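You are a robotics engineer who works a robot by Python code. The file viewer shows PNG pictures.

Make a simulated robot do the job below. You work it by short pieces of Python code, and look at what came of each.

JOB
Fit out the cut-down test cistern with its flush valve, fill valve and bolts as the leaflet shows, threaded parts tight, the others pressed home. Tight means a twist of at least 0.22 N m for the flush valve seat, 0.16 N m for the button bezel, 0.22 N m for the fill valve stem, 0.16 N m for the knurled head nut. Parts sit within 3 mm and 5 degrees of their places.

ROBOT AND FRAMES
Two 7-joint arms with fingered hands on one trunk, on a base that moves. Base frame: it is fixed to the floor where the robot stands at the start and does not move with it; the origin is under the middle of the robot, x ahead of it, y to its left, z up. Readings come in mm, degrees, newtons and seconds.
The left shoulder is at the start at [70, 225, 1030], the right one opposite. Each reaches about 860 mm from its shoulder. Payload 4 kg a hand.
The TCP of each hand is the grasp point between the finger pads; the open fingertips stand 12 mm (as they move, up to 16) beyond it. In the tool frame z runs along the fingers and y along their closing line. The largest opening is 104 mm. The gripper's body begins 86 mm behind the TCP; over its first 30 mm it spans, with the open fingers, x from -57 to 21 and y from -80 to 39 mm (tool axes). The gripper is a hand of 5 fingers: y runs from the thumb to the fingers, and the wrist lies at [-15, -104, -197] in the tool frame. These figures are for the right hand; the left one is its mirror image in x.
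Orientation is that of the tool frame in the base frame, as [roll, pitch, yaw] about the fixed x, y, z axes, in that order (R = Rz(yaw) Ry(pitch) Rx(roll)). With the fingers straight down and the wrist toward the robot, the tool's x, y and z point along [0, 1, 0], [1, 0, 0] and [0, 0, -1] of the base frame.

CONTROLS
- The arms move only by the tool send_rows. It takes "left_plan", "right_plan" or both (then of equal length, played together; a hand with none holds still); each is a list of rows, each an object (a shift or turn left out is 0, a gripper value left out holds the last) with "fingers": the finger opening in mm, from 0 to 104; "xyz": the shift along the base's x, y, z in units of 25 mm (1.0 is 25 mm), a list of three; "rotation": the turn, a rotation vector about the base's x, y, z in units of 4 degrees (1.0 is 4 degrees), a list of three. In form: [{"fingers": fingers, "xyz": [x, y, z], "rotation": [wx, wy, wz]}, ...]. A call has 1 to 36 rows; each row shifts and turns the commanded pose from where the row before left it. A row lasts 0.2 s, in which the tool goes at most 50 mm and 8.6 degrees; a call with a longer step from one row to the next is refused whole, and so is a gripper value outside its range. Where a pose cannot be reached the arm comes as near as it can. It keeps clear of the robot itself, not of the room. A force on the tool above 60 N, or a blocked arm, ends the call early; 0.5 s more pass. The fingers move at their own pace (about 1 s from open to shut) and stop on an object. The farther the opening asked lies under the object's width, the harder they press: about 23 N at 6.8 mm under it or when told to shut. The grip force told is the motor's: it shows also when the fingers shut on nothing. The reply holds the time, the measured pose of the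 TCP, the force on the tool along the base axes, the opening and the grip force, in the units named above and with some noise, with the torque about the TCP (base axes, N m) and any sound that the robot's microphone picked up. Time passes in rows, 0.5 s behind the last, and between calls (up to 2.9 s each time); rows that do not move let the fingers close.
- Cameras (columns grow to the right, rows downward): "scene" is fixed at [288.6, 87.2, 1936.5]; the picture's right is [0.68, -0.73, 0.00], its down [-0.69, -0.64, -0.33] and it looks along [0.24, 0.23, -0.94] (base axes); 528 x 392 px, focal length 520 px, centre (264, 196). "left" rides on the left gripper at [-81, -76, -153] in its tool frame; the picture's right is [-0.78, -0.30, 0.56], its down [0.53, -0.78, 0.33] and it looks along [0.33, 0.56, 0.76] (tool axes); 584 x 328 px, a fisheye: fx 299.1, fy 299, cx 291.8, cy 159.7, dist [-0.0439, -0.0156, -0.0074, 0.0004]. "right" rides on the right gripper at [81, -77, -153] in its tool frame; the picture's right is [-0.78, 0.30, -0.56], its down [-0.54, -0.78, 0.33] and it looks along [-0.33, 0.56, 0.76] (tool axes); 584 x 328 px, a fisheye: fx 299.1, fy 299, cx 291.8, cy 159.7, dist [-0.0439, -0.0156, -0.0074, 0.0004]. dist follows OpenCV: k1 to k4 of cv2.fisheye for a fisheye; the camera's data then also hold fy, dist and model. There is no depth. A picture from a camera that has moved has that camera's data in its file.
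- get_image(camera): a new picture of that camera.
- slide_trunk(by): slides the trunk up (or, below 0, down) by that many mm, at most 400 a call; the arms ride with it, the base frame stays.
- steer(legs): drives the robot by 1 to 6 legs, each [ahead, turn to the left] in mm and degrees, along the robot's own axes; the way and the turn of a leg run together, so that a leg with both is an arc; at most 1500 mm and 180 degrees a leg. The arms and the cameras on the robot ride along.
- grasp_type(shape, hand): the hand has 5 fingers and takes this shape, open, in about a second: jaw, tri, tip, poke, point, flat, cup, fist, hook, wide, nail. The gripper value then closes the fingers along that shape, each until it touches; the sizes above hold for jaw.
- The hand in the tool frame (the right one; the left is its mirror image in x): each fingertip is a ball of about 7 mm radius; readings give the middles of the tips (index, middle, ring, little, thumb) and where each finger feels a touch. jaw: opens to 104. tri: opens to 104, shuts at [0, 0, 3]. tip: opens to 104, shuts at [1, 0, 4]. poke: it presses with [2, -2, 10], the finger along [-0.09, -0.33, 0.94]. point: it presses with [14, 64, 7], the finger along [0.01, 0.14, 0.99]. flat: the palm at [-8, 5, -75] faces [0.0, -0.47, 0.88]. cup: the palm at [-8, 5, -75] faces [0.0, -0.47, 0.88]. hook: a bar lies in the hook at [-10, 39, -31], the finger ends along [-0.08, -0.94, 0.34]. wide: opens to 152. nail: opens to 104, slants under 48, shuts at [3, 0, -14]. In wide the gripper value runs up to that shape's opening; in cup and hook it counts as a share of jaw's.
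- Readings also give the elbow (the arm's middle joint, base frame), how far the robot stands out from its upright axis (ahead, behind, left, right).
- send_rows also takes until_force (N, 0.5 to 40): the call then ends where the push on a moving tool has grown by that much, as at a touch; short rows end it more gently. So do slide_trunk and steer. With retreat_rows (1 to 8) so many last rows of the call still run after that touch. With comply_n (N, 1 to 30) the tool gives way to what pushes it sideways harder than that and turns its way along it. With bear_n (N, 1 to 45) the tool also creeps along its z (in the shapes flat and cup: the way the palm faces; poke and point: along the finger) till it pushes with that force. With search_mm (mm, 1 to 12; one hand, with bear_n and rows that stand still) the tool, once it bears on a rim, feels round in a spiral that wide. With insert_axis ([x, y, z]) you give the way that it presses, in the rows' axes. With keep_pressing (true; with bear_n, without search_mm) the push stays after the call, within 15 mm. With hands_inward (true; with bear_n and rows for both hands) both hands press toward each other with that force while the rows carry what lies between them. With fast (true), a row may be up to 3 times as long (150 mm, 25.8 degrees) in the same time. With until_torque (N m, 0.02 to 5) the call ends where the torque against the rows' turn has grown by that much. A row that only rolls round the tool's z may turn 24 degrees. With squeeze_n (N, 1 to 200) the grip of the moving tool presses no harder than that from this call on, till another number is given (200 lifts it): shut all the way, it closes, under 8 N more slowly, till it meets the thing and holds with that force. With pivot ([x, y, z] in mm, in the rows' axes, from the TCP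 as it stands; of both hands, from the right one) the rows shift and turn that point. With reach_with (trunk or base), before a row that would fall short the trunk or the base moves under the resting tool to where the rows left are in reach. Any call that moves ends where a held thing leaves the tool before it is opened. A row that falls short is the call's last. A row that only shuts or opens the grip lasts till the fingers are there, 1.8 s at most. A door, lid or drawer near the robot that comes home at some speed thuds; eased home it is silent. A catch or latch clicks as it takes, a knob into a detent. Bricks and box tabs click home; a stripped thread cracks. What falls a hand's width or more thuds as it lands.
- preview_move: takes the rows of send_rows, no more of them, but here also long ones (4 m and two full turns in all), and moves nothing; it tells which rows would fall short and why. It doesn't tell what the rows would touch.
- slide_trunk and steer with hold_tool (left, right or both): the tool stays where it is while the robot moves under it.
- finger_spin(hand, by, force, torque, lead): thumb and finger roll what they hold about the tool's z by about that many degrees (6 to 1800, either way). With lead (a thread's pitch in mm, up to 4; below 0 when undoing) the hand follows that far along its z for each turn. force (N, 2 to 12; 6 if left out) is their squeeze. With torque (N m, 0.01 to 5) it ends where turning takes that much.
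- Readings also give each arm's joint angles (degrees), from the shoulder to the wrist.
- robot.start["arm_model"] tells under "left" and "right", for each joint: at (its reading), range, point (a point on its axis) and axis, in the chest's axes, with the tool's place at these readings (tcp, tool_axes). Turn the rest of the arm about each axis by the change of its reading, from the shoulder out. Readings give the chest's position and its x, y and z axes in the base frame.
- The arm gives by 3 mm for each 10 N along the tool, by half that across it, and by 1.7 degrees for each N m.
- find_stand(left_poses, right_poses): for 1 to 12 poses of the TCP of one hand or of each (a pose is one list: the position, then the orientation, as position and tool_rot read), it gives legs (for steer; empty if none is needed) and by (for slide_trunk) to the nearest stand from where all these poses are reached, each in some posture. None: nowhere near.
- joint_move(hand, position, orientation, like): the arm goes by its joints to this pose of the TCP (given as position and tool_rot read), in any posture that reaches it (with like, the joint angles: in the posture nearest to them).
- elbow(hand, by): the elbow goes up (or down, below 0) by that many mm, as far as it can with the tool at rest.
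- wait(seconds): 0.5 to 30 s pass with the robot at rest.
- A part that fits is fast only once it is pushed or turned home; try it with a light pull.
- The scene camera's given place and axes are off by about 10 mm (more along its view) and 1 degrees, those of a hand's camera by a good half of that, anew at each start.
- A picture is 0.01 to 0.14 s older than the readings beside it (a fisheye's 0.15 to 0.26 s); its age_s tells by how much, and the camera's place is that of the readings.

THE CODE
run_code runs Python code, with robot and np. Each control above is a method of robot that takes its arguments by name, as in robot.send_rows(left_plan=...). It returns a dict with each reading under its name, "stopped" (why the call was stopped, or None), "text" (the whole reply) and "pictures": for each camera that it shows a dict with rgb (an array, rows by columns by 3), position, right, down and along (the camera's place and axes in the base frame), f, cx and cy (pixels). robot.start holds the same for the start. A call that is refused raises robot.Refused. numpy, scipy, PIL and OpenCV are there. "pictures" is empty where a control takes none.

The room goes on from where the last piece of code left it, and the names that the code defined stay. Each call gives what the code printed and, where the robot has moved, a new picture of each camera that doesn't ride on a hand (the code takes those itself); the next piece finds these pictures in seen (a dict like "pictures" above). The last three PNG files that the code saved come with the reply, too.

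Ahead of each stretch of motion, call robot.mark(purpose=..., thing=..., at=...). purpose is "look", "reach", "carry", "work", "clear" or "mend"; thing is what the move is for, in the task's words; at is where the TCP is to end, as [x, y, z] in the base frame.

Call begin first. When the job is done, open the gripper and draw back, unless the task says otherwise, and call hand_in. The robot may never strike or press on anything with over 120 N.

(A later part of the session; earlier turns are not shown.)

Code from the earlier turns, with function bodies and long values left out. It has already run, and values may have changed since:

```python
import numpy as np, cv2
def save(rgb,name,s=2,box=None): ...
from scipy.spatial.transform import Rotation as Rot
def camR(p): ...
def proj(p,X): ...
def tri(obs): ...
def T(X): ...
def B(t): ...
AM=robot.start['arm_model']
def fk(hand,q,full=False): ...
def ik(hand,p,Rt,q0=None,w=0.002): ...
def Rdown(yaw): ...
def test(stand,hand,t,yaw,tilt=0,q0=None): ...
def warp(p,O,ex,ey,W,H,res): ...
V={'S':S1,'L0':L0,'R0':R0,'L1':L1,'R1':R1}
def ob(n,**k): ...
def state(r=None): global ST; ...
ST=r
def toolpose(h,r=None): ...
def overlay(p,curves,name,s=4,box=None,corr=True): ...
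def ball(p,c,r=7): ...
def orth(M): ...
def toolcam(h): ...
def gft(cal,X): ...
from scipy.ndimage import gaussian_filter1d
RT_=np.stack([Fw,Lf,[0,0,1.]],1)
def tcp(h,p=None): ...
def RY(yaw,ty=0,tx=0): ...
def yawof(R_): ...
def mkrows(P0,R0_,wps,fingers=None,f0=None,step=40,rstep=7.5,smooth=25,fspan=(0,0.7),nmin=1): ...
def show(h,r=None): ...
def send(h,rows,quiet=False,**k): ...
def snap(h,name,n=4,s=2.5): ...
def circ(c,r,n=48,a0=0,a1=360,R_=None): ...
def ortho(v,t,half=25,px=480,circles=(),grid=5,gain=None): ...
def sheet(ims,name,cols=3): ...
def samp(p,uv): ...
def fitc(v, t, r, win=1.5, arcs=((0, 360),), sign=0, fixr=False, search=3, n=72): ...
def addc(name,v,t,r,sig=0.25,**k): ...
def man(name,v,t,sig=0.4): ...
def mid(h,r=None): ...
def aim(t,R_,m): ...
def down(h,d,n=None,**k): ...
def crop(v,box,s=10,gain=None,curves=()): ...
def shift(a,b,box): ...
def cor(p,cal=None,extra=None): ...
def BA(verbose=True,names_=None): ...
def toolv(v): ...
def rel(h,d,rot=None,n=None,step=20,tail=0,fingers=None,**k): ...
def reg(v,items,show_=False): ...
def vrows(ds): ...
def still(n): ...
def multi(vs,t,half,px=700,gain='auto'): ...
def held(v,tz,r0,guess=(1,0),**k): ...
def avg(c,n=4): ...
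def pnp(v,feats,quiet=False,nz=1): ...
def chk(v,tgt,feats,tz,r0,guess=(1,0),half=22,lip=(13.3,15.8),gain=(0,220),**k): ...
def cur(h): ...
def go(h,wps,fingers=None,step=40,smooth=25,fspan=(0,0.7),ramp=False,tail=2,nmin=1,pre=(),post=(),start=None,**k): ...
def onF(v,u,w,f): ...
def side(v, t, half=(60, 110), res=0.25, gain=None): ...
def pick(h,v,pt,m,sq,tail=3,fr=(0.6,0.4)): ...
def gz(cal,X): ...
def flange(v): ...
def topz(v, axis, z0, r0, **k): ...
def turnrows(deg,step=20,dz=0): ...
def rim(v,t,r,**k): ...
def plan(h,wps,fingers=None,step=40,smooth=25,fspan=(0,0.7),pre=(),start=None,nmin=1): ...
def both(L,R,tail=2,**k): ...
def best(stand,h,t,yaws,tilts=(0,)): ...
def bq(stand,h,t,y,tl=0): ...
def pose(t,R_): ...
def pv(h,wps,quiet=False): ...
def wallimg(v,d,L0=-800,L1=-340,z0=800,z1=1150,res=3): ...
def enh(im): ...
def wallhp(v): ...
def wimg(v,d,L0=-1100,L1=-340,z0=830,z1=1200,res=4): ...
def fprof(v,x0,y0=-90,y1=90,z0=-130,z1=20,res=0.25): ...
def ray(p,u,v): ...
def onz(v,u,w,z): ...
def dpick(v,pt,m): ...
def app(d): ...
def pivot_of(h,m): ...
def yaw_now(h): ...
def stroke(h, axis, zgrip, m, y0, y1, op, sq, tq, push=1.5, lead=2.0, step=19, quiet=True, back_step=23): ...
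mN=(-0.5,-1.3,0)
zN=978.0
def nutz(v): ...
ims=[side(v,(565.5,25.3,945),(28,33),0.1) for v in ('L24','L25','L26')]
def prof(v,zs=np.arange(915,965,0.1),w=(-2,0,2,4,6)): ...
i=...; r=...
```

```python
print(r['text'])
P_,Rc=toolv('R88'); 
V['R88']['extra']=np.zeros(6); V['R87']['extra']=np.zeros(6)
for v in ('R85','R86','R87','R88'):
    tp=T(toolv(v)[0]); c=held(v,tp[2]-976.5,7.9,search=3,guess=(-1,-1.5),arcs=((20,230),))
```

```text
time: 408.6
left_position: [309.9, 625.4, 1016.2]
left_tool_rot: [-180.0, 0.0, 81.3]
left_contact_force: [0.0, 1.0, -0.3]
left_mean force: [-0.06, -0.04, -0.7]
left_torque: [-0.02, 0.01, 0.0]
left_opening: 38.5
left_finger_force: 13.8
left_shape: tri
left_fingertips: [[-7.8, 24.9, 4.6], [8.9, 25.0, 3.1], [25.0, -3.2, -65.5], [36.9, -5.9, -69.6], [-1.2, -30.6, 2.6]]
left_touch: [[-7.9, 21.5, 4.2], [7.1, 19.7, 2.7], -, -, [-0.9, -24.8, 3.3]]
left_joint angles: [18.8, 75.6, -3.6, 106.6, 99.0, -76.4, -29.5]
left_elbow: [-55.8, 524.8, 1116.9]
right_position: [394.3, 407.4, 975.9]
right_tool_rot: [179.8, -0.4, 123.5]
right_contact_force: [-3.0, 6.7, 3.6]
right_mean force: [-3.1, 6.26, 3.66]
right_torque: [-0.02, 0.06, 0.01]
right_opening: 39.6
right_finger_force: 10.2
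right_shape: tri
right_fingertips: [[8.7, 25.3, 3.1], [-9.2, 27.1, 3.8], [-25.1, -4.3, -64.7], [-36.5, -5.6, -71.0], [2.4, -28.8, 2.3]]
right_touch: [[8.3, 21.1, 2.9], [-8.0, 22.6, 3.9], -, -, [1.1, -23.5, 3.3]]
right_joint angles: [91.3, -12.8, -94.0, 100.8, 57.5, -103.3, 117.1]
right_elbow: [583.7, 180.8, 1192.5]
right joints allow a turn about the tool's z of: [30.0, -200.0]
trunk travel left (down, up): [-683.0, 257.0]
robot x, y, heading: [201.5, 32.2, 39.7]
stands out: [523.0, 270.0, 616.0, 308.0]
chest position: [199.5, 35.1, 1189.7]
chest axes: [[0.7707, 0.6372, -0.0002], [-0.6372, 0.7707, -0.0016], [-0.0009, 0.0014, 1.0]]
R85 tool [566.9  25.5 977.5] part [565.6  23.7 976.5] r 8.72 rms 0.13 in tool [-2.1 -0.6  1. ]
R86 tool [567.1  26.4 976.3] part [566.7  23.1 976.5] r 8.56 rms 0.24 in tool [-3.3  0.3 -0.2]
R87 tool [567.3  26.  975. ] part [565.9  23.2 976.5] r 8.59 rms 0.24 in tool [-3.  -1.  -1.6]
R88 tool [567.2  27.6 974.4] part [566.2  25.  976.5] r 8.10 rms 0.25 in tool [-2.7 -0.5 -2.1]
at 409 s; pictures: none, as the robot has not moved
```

```python
np.set_printoptions(precision=2,suppress=True)
zg=976.8
for i in range(29,33):
    r=stroke('right',(566.7,26.0),zg,(-0.6,-1.2,0),118,-12,58,10,0.13,push=1.6,lead=1.5); zg-=0.5
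    snap('left','L%d'%i,n=6,s=0); print(prof('L%d'%i))
    if r['stopped']: break
snap('right','R89',s=0)
sheet([side('L%d'%i,(565.5,25.3,945),(33,33),0.1)[:660],crop('R89',(215,160,345,270),6)],'a.png',2)
```

```text
F0 [-0.93  0.47 -0.7 ] end T [566.49  25.79 974.13] yaw -12.1 F [0.96 6.25 2.5 ] Tq [0.05 0.08 0.04] touch z [3.8, 4.0, None, None, 2.8] None None
(np.float64(944.1), np.float64(930.3), np.float64(13.8))
F0 [ 0.21  0.22 -1.1 ] end T [568.09  25.53 973.2 ] yaw -11.7 F [-1.76  2.36  2.5 ] Tq [0.06 0.12 0.07] touch z [4.1, 3.9, None, None, 3.7] None None
(np.float64(943.6), np.float64(930.8), np.float64(12.8))
F0 [ 0.55  0.72 -0.3 ] end T [568.01  24.87 974.09] yaw -12.3 F [-0.62  1.82  2.7 ] Tq [0.03 0.04 0.06] touch z [3.3, 3.4, None, None, 2.6] None None
(np.float64(941.8), np.float64(930.4), np.float64(11.4))
F0 [-0.12  1.62 -0.6 ] end T [569.53  25.66 973.2 ] yaw -12.0 F [1.48 0.25 2.9 ] Tq [-0.    0.04  0.03] touch z [4.1, 3.2, None, None, 3.3] None None
(np.float64(938.2), np.float64(927.4), np.float64(10.8))
at 438 s; pictures: scene, a.png
```

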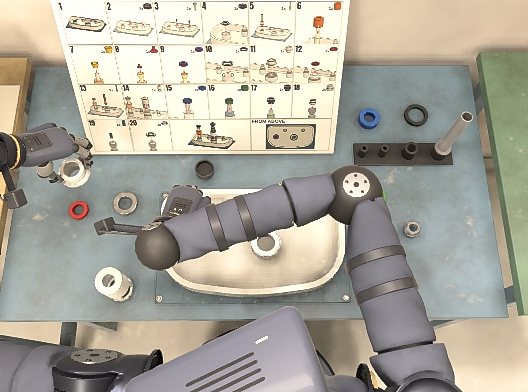

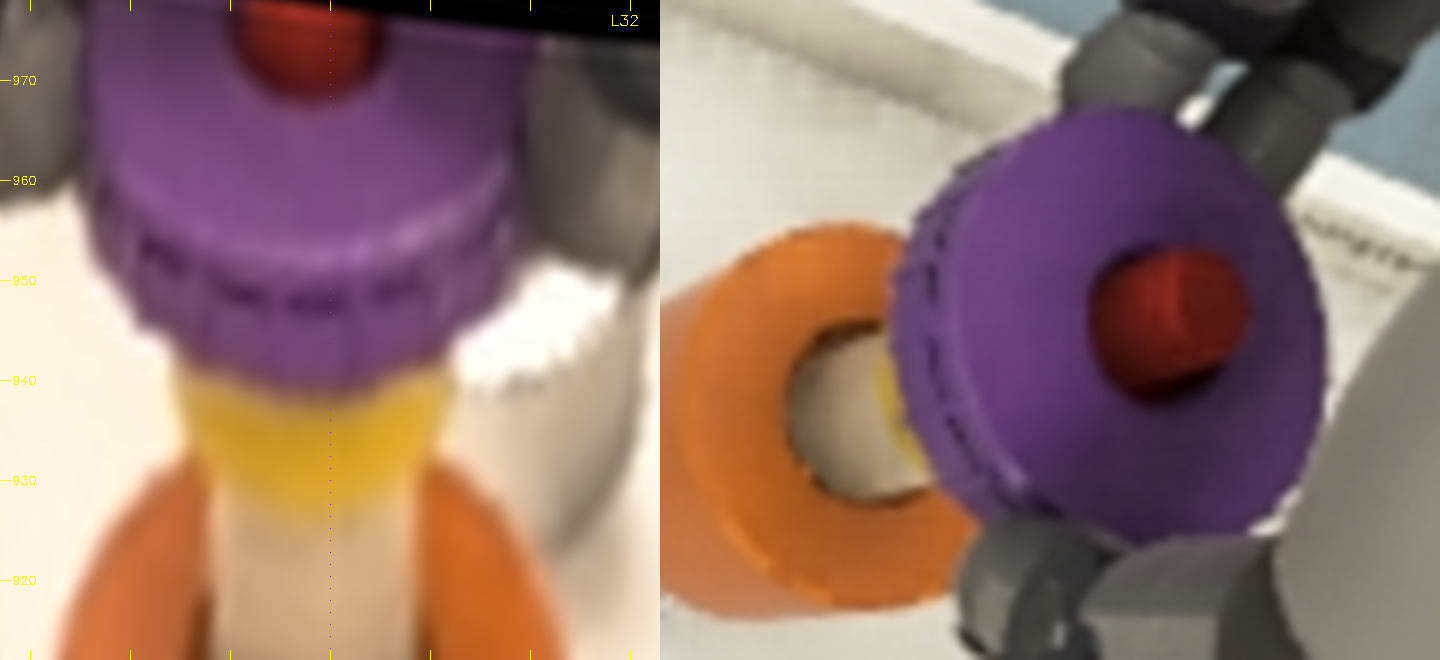

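```python
zg=974.2
for i in range(33,37):
    r=stroke('right',(566.7,26.0),zg,(-0.6,-1.2,0),118,-12,58,10,0.13,push=1.2,lead=2); zg-=0.7
    snap('left','L%d'%i,n=6,s=0); print(prof('L%d'%i))
    if r['stopped']: break
snap('right','R90',s=0)
sheet([side('L%d'%i,(565.5,25.3,945),(33,33),0.1)[:660],crop('R90',(215,160,345,270),6)],'a.png',2)
```

```text
F0 [-1.13  0.11  0.6 ] end T [568.97  26.4  973.04] yaw -11.8 F [4.23 0.4  4.4 ] Tq [ 0.   -0.04  0.09] touch z [4.0, 4.0, None, None, 4.0] None None
(np.float64(937.0), np.float64(926.4), np.float64(10.6))
F0 [-1.67  1.58  0.5 ] end T [570.33  27.49 970.85] yaw -12.1 F [5.47 1.57 4.3 ] Tq [ 0.01 -0.12  0.09] touch z [4.1, 4.7, None, None, 3.5] None None
(np.float64(936.9), np.float64(926.2), np.float64(10.7))
F0 [ 0.14  0.15 -0.4 ] end T [568.21  28.2  971.65] yaw 11.2 F [3.1  3.13 0.3 ] Tq [-0.01 -0.03  0.03] touch z [4.0, 4.3, None, None, 2.7] None stopped in row 7 (right hand): the torque grew by the amount asked; the commanded pose is now the measured one
(np.float64(942.5), np.float64(931.1), np.float64(11.4))
at 462 s; pictures: scene, a.png
```

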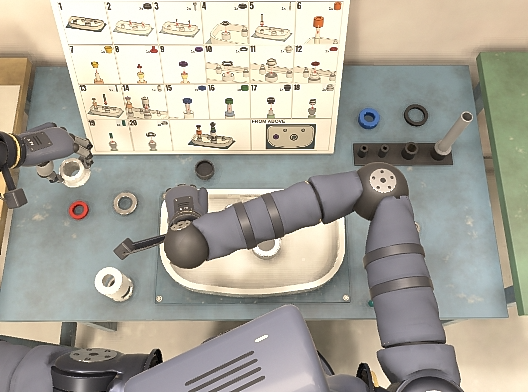

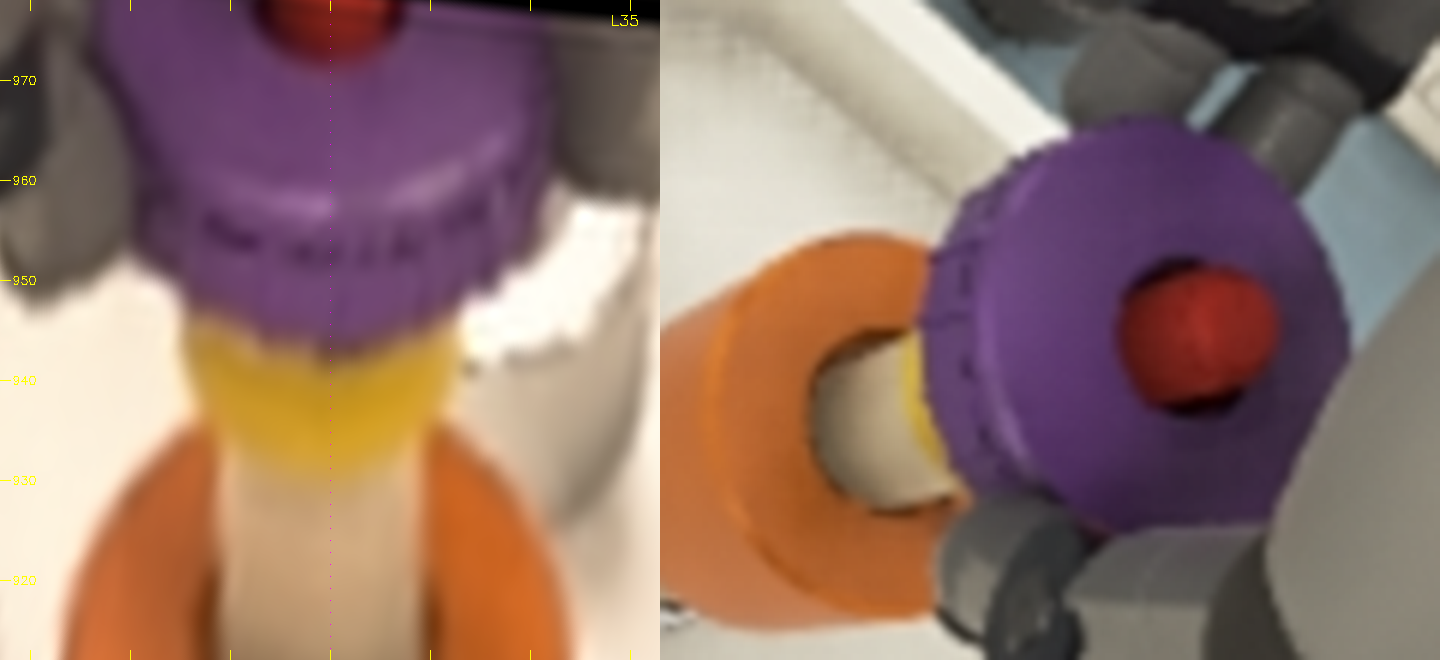

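```python
robot.mark(purpose='work',thing='knurled head nut',at=list(B([568,27,972])))
def tqz(h,n=3):
    o=[]
    for i in range(n):
        r=state(robot.wait(seconds=0.5)); o.append(T(np.array(r[h+'_torque'])))
    return np.mean(o,0),T(np.array(r[h+'_mean force']))
r=send('right',[{'fingers':0},{'xyz':(B(np.array([0.8,0.8,0]))/25).tolist()}]+turnrows(24,2.4)+still(1),pivot=pivot_of('right',(-0.6,-1.2,0)),until_torque=0.27,squeeze_n=22)
print(tqz('right'))
snap('right','R91',s=0); snap('left','L36',n=6,s=0); print(prof('L36'))
sheet([crop('R90',(215,160,345,270),6),crop('R91',(215,160,345,270),6)],'a.png',2)
```

```text
right T [569.18  29.4  971.55] yaw -12.6 z-axis [1.3 0.7] F [ 4.08  0.96 -0.2 ] Tq [-0.04, -0.09, 0.08] open 34.8 grip 22.7 stopped None
   tips [8.9, 21.3, 3.7] [1.0, -30.1, 2.5] q [  87  -14  -93   99   53 -107  118] {'left_touch': [[-7.1, 20.8, 4.1], [6.3, 20.7, 4.3], None, None, [-0.7, -23.4, 3.5]], 'right_touch': [[8.6, 17.2, 4.0], [-8.1, 19.6, 2.4], None, None, [-0.3, -25.7, 2.0]], "right joints allow a turn about the tool's z of": [20.0, -200.0]}
(array([-0.  , -0.08,  0.1 ]), array([ 3.97,  1.12, -0.05]))
(np.float64(937.8), np.float64(926.9), np.float64(10.9))
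at 466 s; pictures: scene, a.png
```

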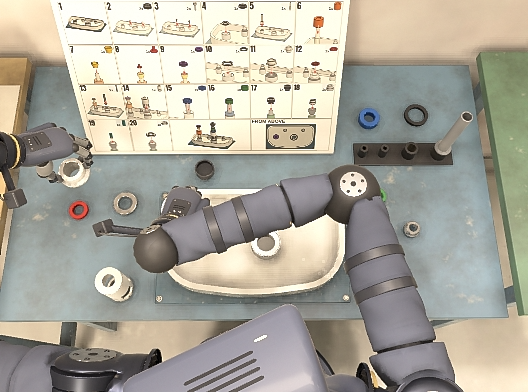

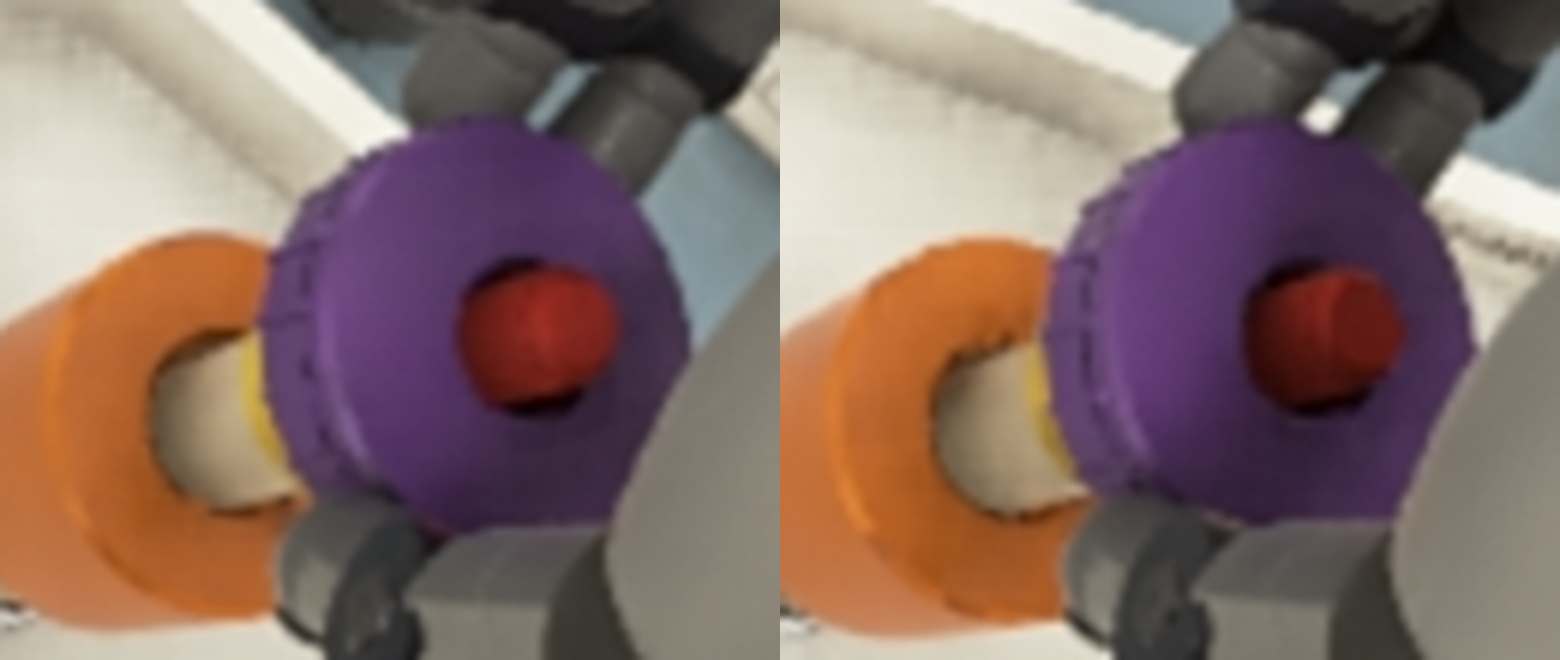

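```python
STAND=(168.4,-115.1,-3.7,1191.)
def ikR(h,t,R_,q0=None,stand=None):
    x0,y0,hd,zc=stand or STAND
    Rz=Rot.from_euler('z',hd,degrees=True).as_matrix()
    q,e=ik(h,Rz.T@(np.array(t,float)-[x0,y0,zc]),Rz.T@RT_.T@R_,ST[h+'_joint angles'] if q0 is None else q0); return np.round(q).astype(int).tolist(),round(float(e),1)
for y in (0,-15,-30):
    R_=RY(y,-90); print(y,np.round((RT_.T@R_).T,2).tolist(),ikR('left',(565.5,25.3,950),R_),ikR('left',(590,140,950),R_))
print(ikR('left',(590,250,802),RY(-15)))
L=plan('left',[((592,250,860),-15),((590,250,803),-15),((590,250,880),-15),((595,160,950),RY(-15,-90)),((565.5,25.3,950),RY(-15,-90))],smooth=0)
print(len(L)); print(robot.preview_move(left_plan=L)['text'][:600])
ims=[side('L23',(565.5,25.3,950),(30,33),0.1),side('L16',(565.5,25.3,950),(30,33),0.1)]
sheet(ims,'a.png',2)
```

```text
0 [[0.0, 0.0, -1.0], [1.0, -0.0, 0.0], [-0.0, -1.0, -0.0]] ([-25, 26, 11, 121, 111, -45, 10], 0.0) ([-16, 21, 31, 106, 112, -71, 12], 0.0)
-15 [[0.0, 0.0, -1.0], [0.97, -0.26, 0.0], [-0.26, -0.97, -0.0]] ([-15, 26, 11, 112, 113, -64, 11], 0.0) ([-9, 30, 22, 95, 120, -81, 8], 0.0)
-30 [[0.0, 0.0, -1.0], [0.87, -0.5, 0.0], [-0.5, -0.87, -0.0]] ([-4, 30, 4, 102, 119, -77, 9], 0.0) ([1, 40, 8, 84, 129, -90, 2], 0.0)
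([12, 91, -53, 119, 32, -24, 53], 0.0)
25
every row is in reach
left fingertips at the last pose, as now bent (base frame): [[417.0, 413.0, 960.0], [417.0, 414.0, 942.0], [358.0, 461.0, 926.0], [355.0, 463.0, 914.0], [369.0, 388.0, 952.0]]
at 466 s; pictures: scene, a.png
```

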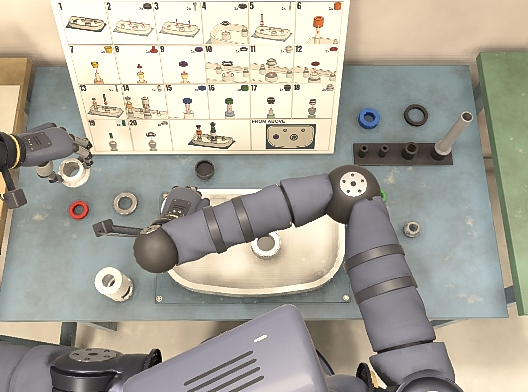

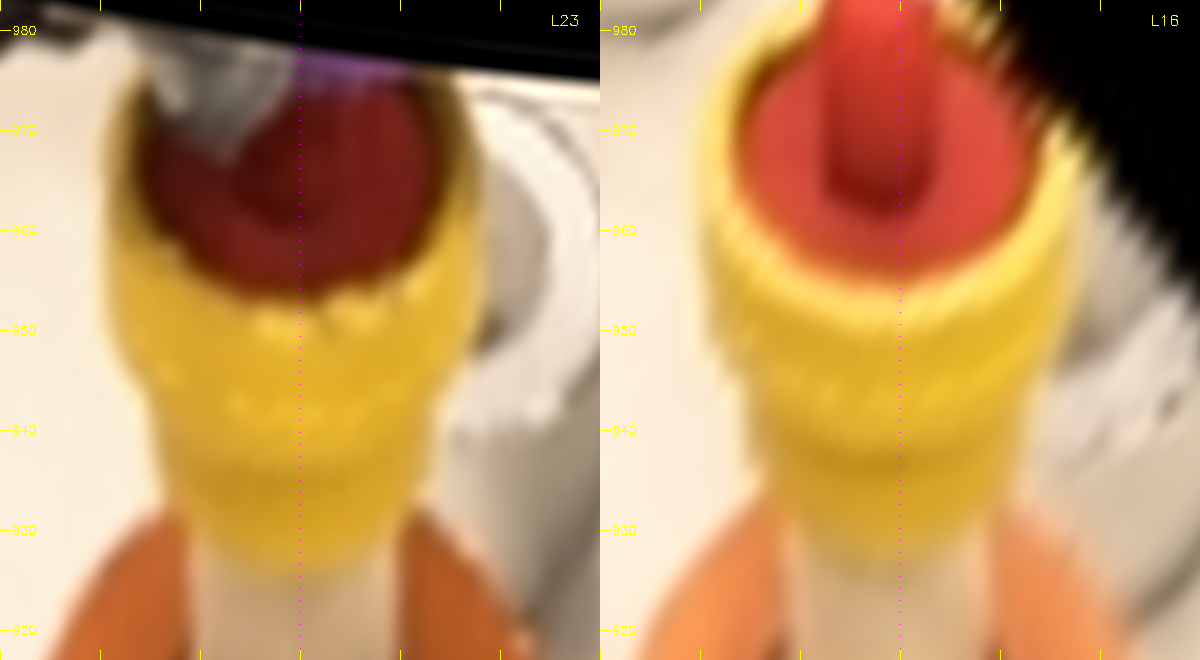

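```python
def links(h,q,stand=None):
    x0,y0,hd,zc=stand or STAND; m=AM[h]; Rz=Rot.from_euler('z',hd,degrees=True).as_matrix()
    Rc=np.eye(3); tc=np.zeros(3); out=[]
    for i in range(7):
        p=np.array(m['point'][i],float); a=np.array(m['axis'][i],float)
        out.append(Rz@(Rc@p+tc)+[x0,y0,zc])
        Ri=Rot.from_rotvec(a/np.linalg.norm(a)*np.radians(q[i]-m['at'][i])).as_matrix()
        tc=Rc@(p-Ri@p)+tc; Rc=Rc@Ri
    return np.array(out)
print(np.round(links('left',[-4,30,4,102,119,-77,9])))
robot.mark(purpose='carry',thing='flush valve seat (set aside to free the left hand)',at=list(B([590,255,801.5])))
L=plan('left',[((610,252,900),-35),((590,255,812),-30)],smooth=40)
Pr,Rr=cur('right'); yr=yawof(Rr)
tgt=aim((566.5,25.8,973.3),RY(88),(-0.6,-1.2,0))
R=[{'fingers':58},{'xyz':(B(tgt-T(Pr))/25).tolist(),'rotation':(np.degrees(Rot.from_matrix(RY(yr)@Rr.T).as_rotvec())/4).tolist()}]+turnrows(-(88-yr),21)
r=both(L,R,tail=0)
r=send('left',vrows([(0,0,-4)]+[(0,0,-2.5)]*4),until_force=3)
```

```text
[[ 248.   35. 1191.]
 [ 253.  105. 1191.]
 [ 250.  155. 1106.]
 [ 263.  271.  905.]
 [ 365.  270.  903.]
 [ 572.  247.  933.]
 [ 578.  192.  934.]]
left T [587.91 253.97 812.51] yaw -30.2 z-axis [-0.1 -0.2] F [ 0.42  0.15 -0.7 ] Tq [0.03, 0.0, 0.0] open 38.4 grip 13.5 stopped None
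   tips [-8.2, 25.8, 4.5] [-0.9, -28.9, 3.8] q [-28  55  16 115  67 -54 -19] {'left_touch': [[-6.3, 21.0, 4.2], [6.7, 21.1, 4.1], None, None, [-1.5, -24.3, 3.8]], "left joints allow a turn about the tool's z of": [180.0, -140.0], "right joints allow a turn about the tool's z of": [120.0, -90.0]}
right T [563.39  26.72 974.84] yaw 87.8 z-axis [ 0.2 -0.6] F [-0.48 -0.65 -0.9 ] Tq [-0.0, 0.03, -0.01] open 58.6 grip 0.0 stopped None
   tips [9.1, 35.8, 4.4] [0.2, -37.0, 3.4] q [ 89   7 -93 101  87 -51   2] {'left_touch': [[-6.3, 21.0, 4.2], [6.7, 21.1, 4.1], None, None, [-1.5, -24.3, 3.8]], "left joints allow a turn about the tool's z of": [180.0, -140.0], "right joints allow a turn about the tool's z of": [120.0, -90.0]}
left T [587.07 253.24 800.15] yaw -30.3 z-axis [-0.1 -0.2] F [ 0.36 -0.34  0.5 ] Tq [0.02, 0.02, 0.02] open 38.4 grip 14.2 stopped stopped in row 5 (left hand): the force on the tool changed by as much as was asked; the commanded pose now lies on the row's line, as far along as the tool got
   tips [-8.2, 25.8, 4.5] [-0.9, -28.9, 3.8] q [-27  54  15 113  66 -53 -20] {'left_touch': [[-6.5, 21.6, 3.3], [8.1, 20.8, 4.0], None, None, [-0.6, -24.0, 2.8]], "left joints allow a turn about the tool's z of": [180.0, -150.0], 'stopped in row 5 (left hand)': "the force on the tool changed by as much as was asked; the commanded pose now lies on the row's line, as far along as the tool got"}
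at 471 s; pictures: scene
```

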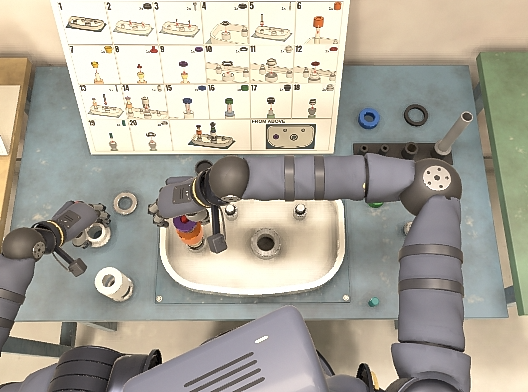

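```python
def simpath(h,rows,obs,start=None,verbose=True):
    # obs: list of (name,x,y,r,ztop); least clearance of forearm, wrist, hand body and camera
    P_,R_=start or cur(h); q=ST[h+'_joint angles']; s=1 if h=='right' else -1; res={}
    for row in rows:
        P_=P_+25*np.array(row.get('xyz',[0,0,0])); R_=Rot.from_rotvec(np.radians(4*np.array(row.get('rotation',[0,0,0]),float))).as_matrix()@R_
        q,e=ikR(h,T(P_),R_,q); Lk=links(h,q)
        pts=[(Lk[3]+(Lk[5]-Lk[3])*a,50,'fore') for a in np.linspace(0,1,8)]
        pts+=[(T(P_+R_@np.array([s*x,y,z])),rr,n) for x,y,z,rr,n in ((81,-77,-160,28,'cam'),(-15,-70,-140,42,'body'),(-15,-30,-100,42,'body'),(-40,15,-70,22,'little'),(0,15,-70,25,'palm'),(0,-45,-65,22,'thenar'))]
        for X,rr,n in pts:
            for (on,ox,oy,orad,oz) in obs:
                d=np.hypot(max(np.hypot(X[0]-ox,X[1]-oy)-orad,0),max(X[2]-oz,0))-rr
                if d<res.get((on,n),1e9): res[(on,n)]=d
        res[('ik','err')]=min(res.get(('ik','err'),0),-e)
    if verbose: print({k:round(float(v)) for k,v in res.items() if v<45})
    return res
robot.mark(purpose='reach',thing='fill valve head (counter-hold for the knurled head nut)',at=list(B([600.5,86,948.5])))
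Rs=RY(-30,-90)
P0,R0_=cur('left')
rows=plan('left',[((588,252,850),RY(-30,-3)),((603,185,930),RY(-30,-62)),((606,105,948.5),Rs),((597,79,948.5),Rs)],smooth=30,pre=[{'fingers':60},{'xyz':[0,0,0]}])
simpath('left',rows,[('house',465,195,29,861),('seat',586,254,30,803),('float',565.5,25.3,26,910)])
r=send('left',rows+still(1))
if r['stopped'] is None:
    state(robot.grasp_type(shape='tip',hand='left')); show('left')
snap('left','L37',n=6); snap('right','R92',n=6,s=0)
```

```text
{('seat', 'palm'): 41, ('seat', 'thenar'): 41, ('ik', 'err'): 0}
left T [597.7   79.34 949.84] yaw -30.0 z-axis [-28.6 -49.6] F [ 0.49  0.23 -0.1 ] Tq [-0.01, 0.04, 0.01] open 60.2 grip 0.0 stopped None
   tips [-9.2, 36.9, 4.3] [0.2, -38.1, 3.0] q [  2  40  -2  90 130 -78   1] {"left joints allow a turn about the tool's z of": [80.0, -150.0]}
left T [597.6   79.6  949.91] yaw -30.0 z-axis [-28.6 -49.6] F [0.14 0.   0.3 ] Tq [0.01, -0.04, -0.01] open 92.4 grip 0.1 stopped None
   tips [0.2, 57.8, 2.7] [-0.2, -59.0, 1.8] q [  2  40  -2  90 130 -78   1] {}
at 479 s; pictures: scene, left.png
```

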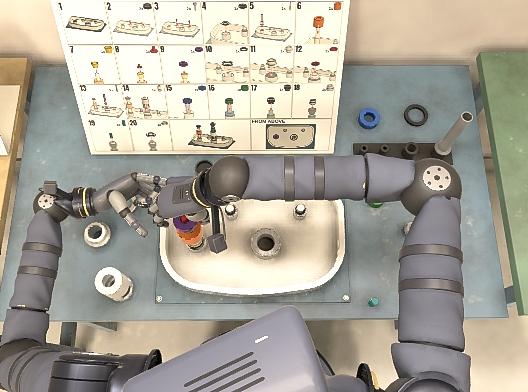

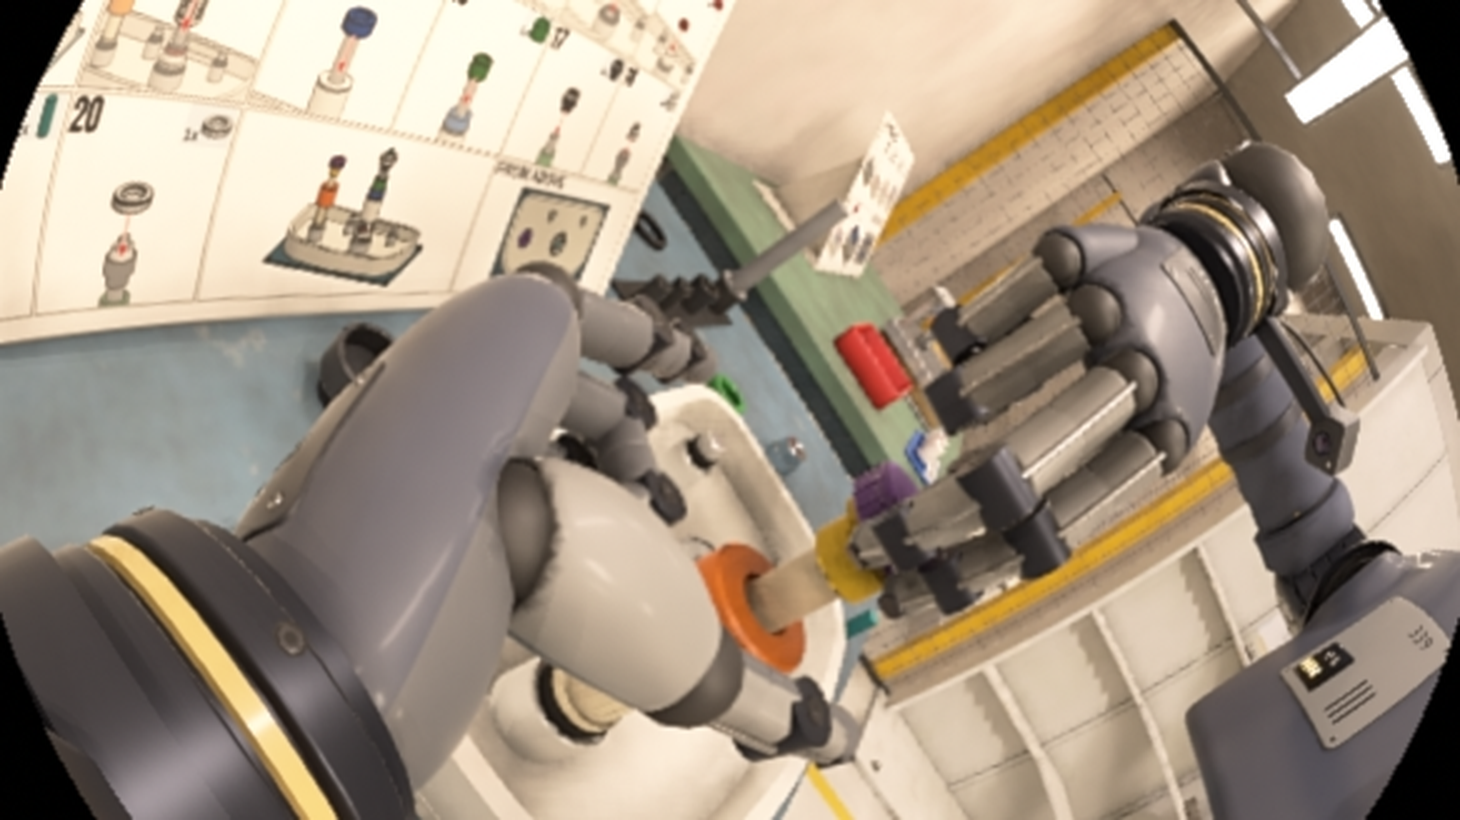

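```python
print(ST['left_fingertips'],ST['right_fingertips'])
print(T(cur('left')[0]),T(cur('right')[0]))
sheet([side('L37',(566,25.6,945),(45,45),0.125),ortho('R92',(566,25.6,973),45,720,circles=[(566,25.6,973,23.4)])],'a.png',2)
```

```text
[[0.2, 57.8, 2.7], [9.1, -3.1, -44.7], [24.3, -7.0, -56.2], [37.9, -7.6, -61.7], [-0.2, -59.0, 1.8]] [[9.1, 35.8, 4.4], [-8.7, 35.6, 3.9], [-24.8, -7.9, -54.5], [-36.0, -8.0, -62.7], [0.2, -37.0, 3.4]]
[597.41  79.48 949.71] [563.43  26.29 974.45]
at 482 s; pictures: a.png
```

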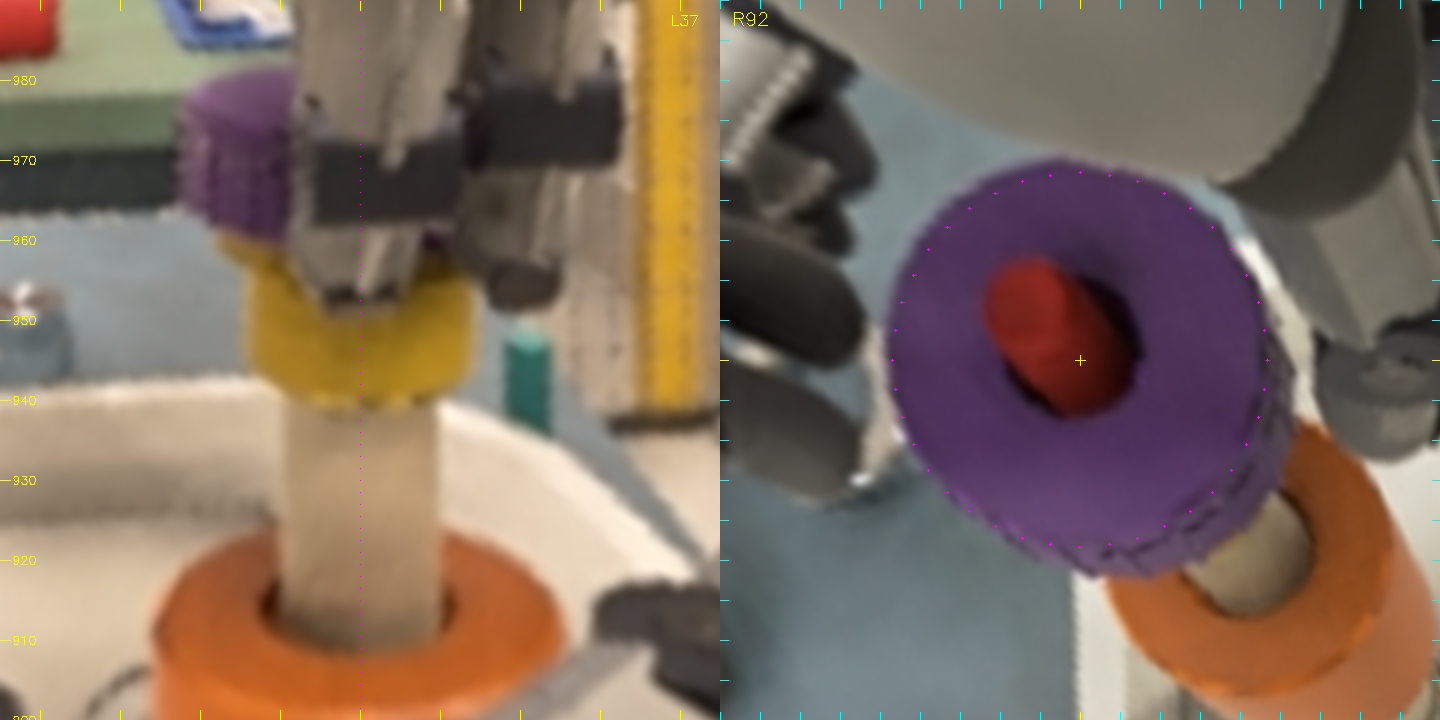

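```python
robot.mark(purpose='reach',thing='fill valve head (counter-hold for the knurled head nut)',at=list(B([567.5,28.2,950])))
P_,Rc=toolv('L37'); d=aim((566,25.6,950.3),Rc,(0,0,3))-T(P_); print(d)
rows=vrows([d*f for f in (.35,.3,.2,.15)]); rows[0]['fingers']=48
r=send('left',rows+still(1),until_force=4)
if r['stopped'] is None:
    r=send('left',[{'fingers':0}]+still(2),squeeze_n=17)
snap('left','L38',n=4,s=0); snap('right','R93',n=4,s=0)
sheet([crop('L38',(240,140,420,300),4),crop('R93',(200,130,380,290),4)],'a.png',2)
```

```text
[-30.17 -51.33   0.4 ]
left T [566.17  26.55 949.86] yaw -30.1 z-axis [-28.7 -49.6] F [-0.64  0.05  0.4 ] Tq [-0.04, 0.01, 0.01] open 48.3 grip 0.1 stopped None
   tips [0.2, 30.6, 3.2] [0.5, -32.1, 2.9] q [ -4  38  -3 101 126 -70   4] {"left joints allow a turn about the tool's z of": [90.0, -170.0]}
left T [567.01  26.51 949.9 ] yaw -30.0 z-axis [-28.6 -49.6] F [ 1.67 -1.58  1.  ] Tq [-0.03, -0.01, 0.06] open 23.0 grip 16.9 stopped None
   tips [0.2, 17.8, 3.5] [0.2, -19.5, 2.5] q [ -4  38  -3 101 126 -70   4] {'left_mean force': [0.54, 0.04, 0.11], 'left_touch': [[-0.2, 14.0, 3.8], None, None, None, [-0.1, -14.0, 2.0]], 'right_mean force': [-0.1, 0.01, 0.09], "left joints allow a turn about the tool's z of": [90.0, -170.0]}
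at 487 s; pictures: scene, a.png
```

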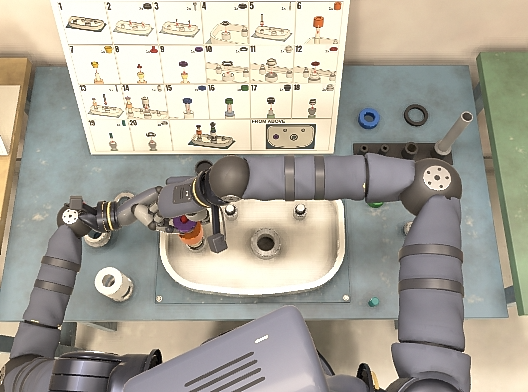

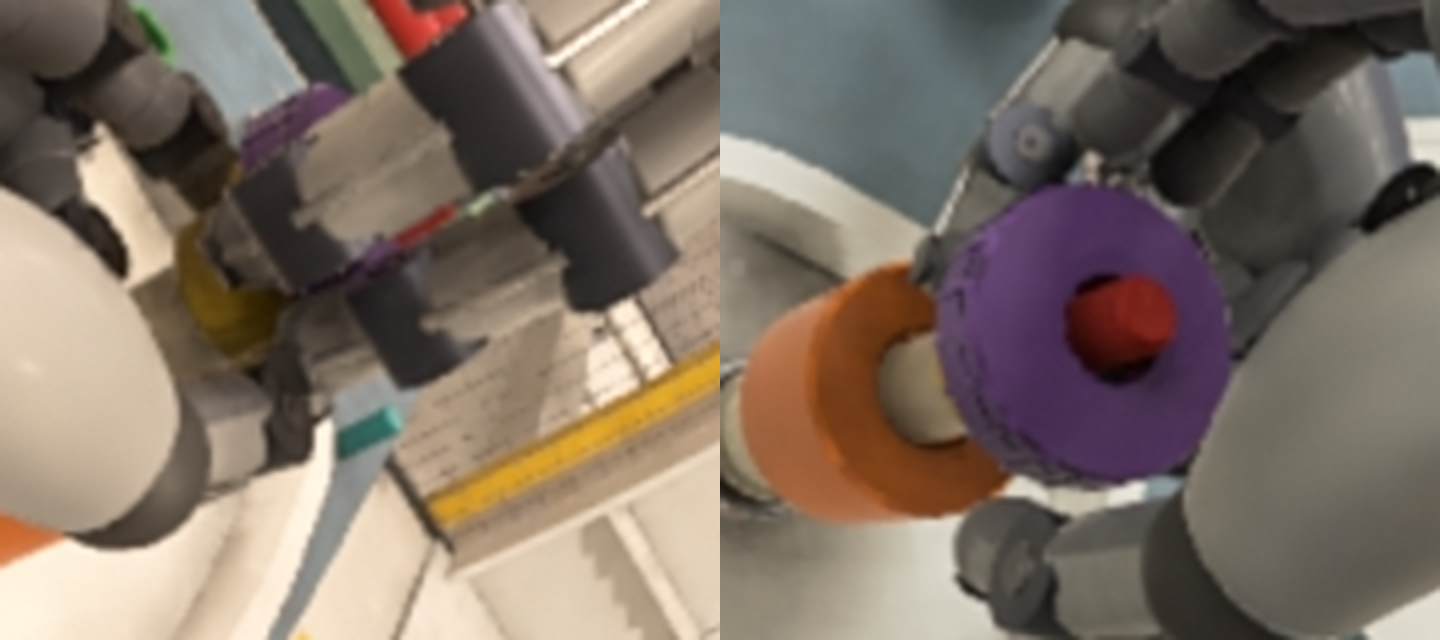

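```python
c=held('R93',-0.5,23.4,search=3,guess=(-2,-2),arcs=((-20,100),),fixr=True)
P_,Rc=toolv('R93'); d=aim((c[0],c[1],975.0),Rc,(-0.3,-1.2,0))-T(P_); print(d)
d=np.clip(d,-3,3)
robot.mark(purpose='work',thing='knurled head nut',at=list(B([565.5,26.8,975])))
r=send('right',vrows([d])+still(1)+[{'fingers':0}]+still(1),squeeze_n=18)
print(tqz('right',1))
r=send('right',turnrows(50,2.5)+still(1),pivot=pivot_of('right',(-0.3,-1.2,0)),until_torque=0.24)
print('left Tq',T(np.array(r['left_torque'])),T(np.array(r['left_contact_force'])))
print(tqz('right',2),T(np.array(ST['left_torque'])),ST.get('left_touch'))
```

```text
R93 tool [563.58  26.64 974.62] part [566.23  27.46 975.15] r 23.40 rms 0.30 in tool [-2.62  0.92 -0.53]
[2.4  2.03 0.37]
right T [564.81  28.98 973.28] yaw 87.7 z-axis [ 0.2 -0.5] F [1.04 0.67 0.4 ] Tq [-0.04, -0.0, -0.02] open 36.6 grip 17.8 stopped None
   tips [8.4, 22.7, 3.9] [0.0, -31.3, 3.1] q [ 89   7 -93 100  87 -51   2] {'left_mean force': [1.78, 0.26, 1.25], 'left_touch': [[0.6, 14.2, 4.8], None, None, None, [0.3, -14.3, 2.4]], 'right_mean force': [-0.07, 0.33, 0.14], 'right_touch': [[6.9, 19.2, 3.7], [-5.8, 18.8, 4.1], None, None, [-0.6, -25.8, 4.2]], "right joints allow a turn about the tool's z of": [120.0, -90.0]}
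(array([-0.04, -0.02, -0.01]), array([0.46, 0.82, 0.69]))
right T [567.3   28.11 973.19] yaw 70.9 z-axis [-0.1 -0.7] F [1.27 0.04 1.1 ] Tq [-0.01, -0.0, 0.22] open 35.5 grip 17.9 stopped stopped in row 8 (right hand): the torque grew by the amount asked; the commanded pose is now the measured one
   tips [8.4, 22.7, 3.9] [0.0, -31.3, 3.1] q [ 91   7 -95 105  72 -53  30] {'left_touch': [[0.2, 14.3, 3.9], None, None, None, [0.0, -13.6, 2.0]], 'right_touch': [[7.1, 19.6, 4.0], [-6.1, 18.9, 3.9], None, None, [1.0, -26.2, 2.8]], "right joints allow a turn about the tool's z of": [100.0, -110.0], 'stopped in row 8 (right hand)': 'the torque grew by the amount asked; the commanded pose is now the measured one'}
left Tq [-0.02 -0.05 -0.14] [-0.27 -0.29  0.1 ]
(array([-0.01, -0.01,  0.23]), array([ 2.15, -0.26,  0.4 ])) [-0.04 -0.01 -0.15] [[-0.8, 14.3, 4.0], None, None, None, [-0.9, -13.1, 2.2]]
at 494 s; pictures: scene
```

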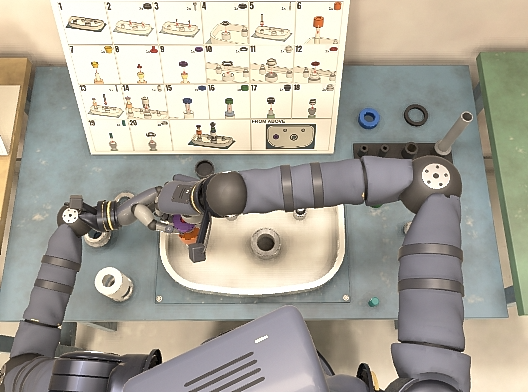

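```python
for y in (-25,-35,-45):
    q,e=ikR('right',(904,-520,771.5),RY(y)); print(y,q,e,np.round(links('right',q)[[3,5]]).tolist())
OB=[('tube',798,-565,13,957),('valve',566,25.6,26,985),('house',465,195,29,861)]
P0,R0_=cur('right')
R=plan('right',[((567,22,1015),68),((670,-200,1020),30),((800,-400,930),-20),((890,-500,840),-40),((903,-519,802),-40)],fingers=76,smooth=45,pre=[{'fingers':60},{'xyz':[0,0,0]}],fspan=(0.4,0.8))
print(len(R)); simpath('right',R[6:],OB,start=(P0+25*np.sum([r_.get('xyz',[0,0,0]) for r_ in R[:6]],0),RY(62)))
print(robot.preview_move(right_plan=R)['text'][:300])
rows=R+vrows([(0,0,-30)]); simpath('right',rows,OB[:1])
```

```text
-25 [65, 18, -62, 20, 45, -40, 32] 0.0 [[511.0, -448.0, 1065.0], [805.0, -486.0, 972.0]]
-35 [66, 14, -60, 15, 36, -43, 44] 0.1 [[519.0, -426.0, 1068.0], [811.0, -468.0, 971.0]]
-45 [69, 10, -76, 8, 45, -44, 57] 3.7 [[529.0, -402.0, 1078.0], [817.0, -452.0, 972.0]]
22
{('tube', 'fore'): 33, ('tube', 'body'): 23, ('ik', 'err'): 0}
every row is in reach
right fingertips at the last pose, as now bent (base frame): [[1035.0, 253.0, 799.0], [1035.0, 236.0, 799.0], [1009.0, 218.0, 868.0], [1008.0, 206.0, 873.0], [981.0, 241.0, 800.0]]
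{('tube', 'fore'): 35, ('tube', 'body'): 35, ('tube', 'little'): 42, ('ik', 'err'): 0}
at 494 s; pictures: scene
```

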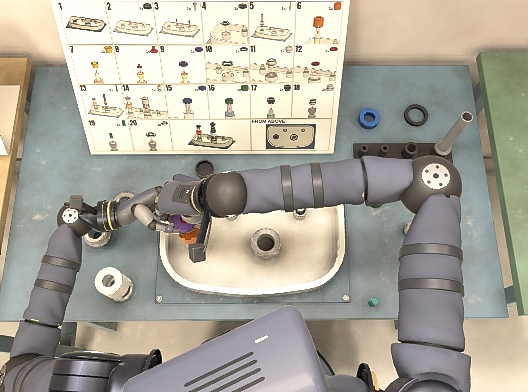

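```python
R=plan('right',[((567,22,1015),68),((670,-200,1020),30),((810,-390,930),-20),((898,-495,845),-30),((903,-519,802),-30)],fingers=76,smooth=45,pre=[{'fingers':60},{'xyz':[0,0,0]}],fspan=(0.4,0.8))
simpath('right',R+vrows([(0,0,-31)]),OB[:1]); print(robot.preview_move(right_plan=R+vrows([(0,0,-31)]))['text'][:200])
Rs=RY(-30,-90)
L=plan('left',[((601,86,950),Rs),((606,120,950),RY(-30,-85)),((603,190,935),RY(-30,-55)),((587,253,872),RY(-30))],smooth=30,pre=still(1)+[{'fingers':52},{'xyz':[0,0,0]}])
simpath('left',L,[('house',465,195,29,861),('seat',586,254,30,803)]); print(len(L),len(R))
robot.mark(purpose='clear',thing='knurled head nut',at=list(B([567,22,1015])))
n=max(len(L),len(R)); L=L+still(n-len(L)); R=R+still(n-len(R))
r=both(L[:6],R[:6],tail=0)
snap('left','L39',n=1,s=0)
robot.mark(purpose='reach',thing='black gasket ring',at=list(B([903,-519,802])))
if r['stopped'] is None: r=both(L[6:],R[6:],tail=3)
snap('right','R94',n=5); snap('left','L40',n=5)
```

```text
{('tube', 'fore'): 22, ('tube', 'body'): 22, ('ik', 'err'): 0}
every row is in reach
right fingertips at the last pose, as now bent (base frame): [[1033.0, 257.0, 768.0], [1037.0, 240.0, 768.0], [1014.0, 217.0, 837.0], [1015.0, 205.0, 842.0], [982.0, 236.0, 769.0
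{('house', 'fore'): 23, ('ik', 'err'): 0}
18 23
left T [605.76 118.99 949.45] yaw -29.6 z-axis [-28.2 -49.6] F [0.42 0.01 0.4 ] Tq [0.01, -0.01, 0.02] open 52.3 grip 0.1 stopped None
   tips [0.1, 32.8, 4.7] [0.4, -34.3, 2.6] q [  3  43   1  86 129 -82  -2] {"left joints allow a turn about the tool's z of": [70.0, -150.0], "right joints allow a turn about the tool's z of": [140.0, -190.0]}
right T [ 605.26  -64.38 1017.98] yaw 52.8 z-axis [0.1 0.1] F [ 0.57 -0.13 -0.6 ] Tq [-0.01, 0.03, -0.02] open 59.2 grip 0.0 stopped None
   tips [8.4, 35.7, 4.3] [0.4, -38.3, 3.4] q [ 95  22 -92 115  69 -59  43] {"left joints allow a turn about the tool's z of": [70.0, -150.0], "right joints allow a turn about the tool's z of": [140.0, -190.0]}
left T [586.72 253.59 871.94] yaw -30.0 z-axis [ 0.3 -0.3] F [ 0.76  0.52 -0.2 ] Tq [-0.01, -0.0, 0.03] open 52.3 grip 0.0 stopped None
   tips [0.1, 32.8, 4.7] [0.4, -34.3, 2.6] q [-30  57  26 121  71 -62 -14] {'left_mean force': [-0.06, -0.1, -0.37], 'right_mean force': [0.07, 0.57, -0.24], "left joints allow a turn about the tool's z of": [180.0, -90.0], "right joints allow a turn about the tool's z of": [20.0, -20.0]}
right T [ 901.88 -519.79  803.01] yaw -30.5 z-axis [ 0.  -0.3] F [ 0.85 -0.12 -0.2 ] Tq [-0.01, -0.02, -0.02] open 75.4 grip 0.0 stopped None
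   tips [7.6, 44.8, 3.9] [-0.4, -46.3, 2.7] q [ 73  24 -94  32  61 -44  52] {'left_mean force': [-0.06, -0.1, -0.37], 'right_mean force': [0.07, 0.57, -0.24], "left joints allow a turn about the tool's z of": [180.0, -90.0], "right joints allow a turn about the tool's z of": [20.0, -20.0]}
at 502 s; pictures: scene, right.png, left.png
```

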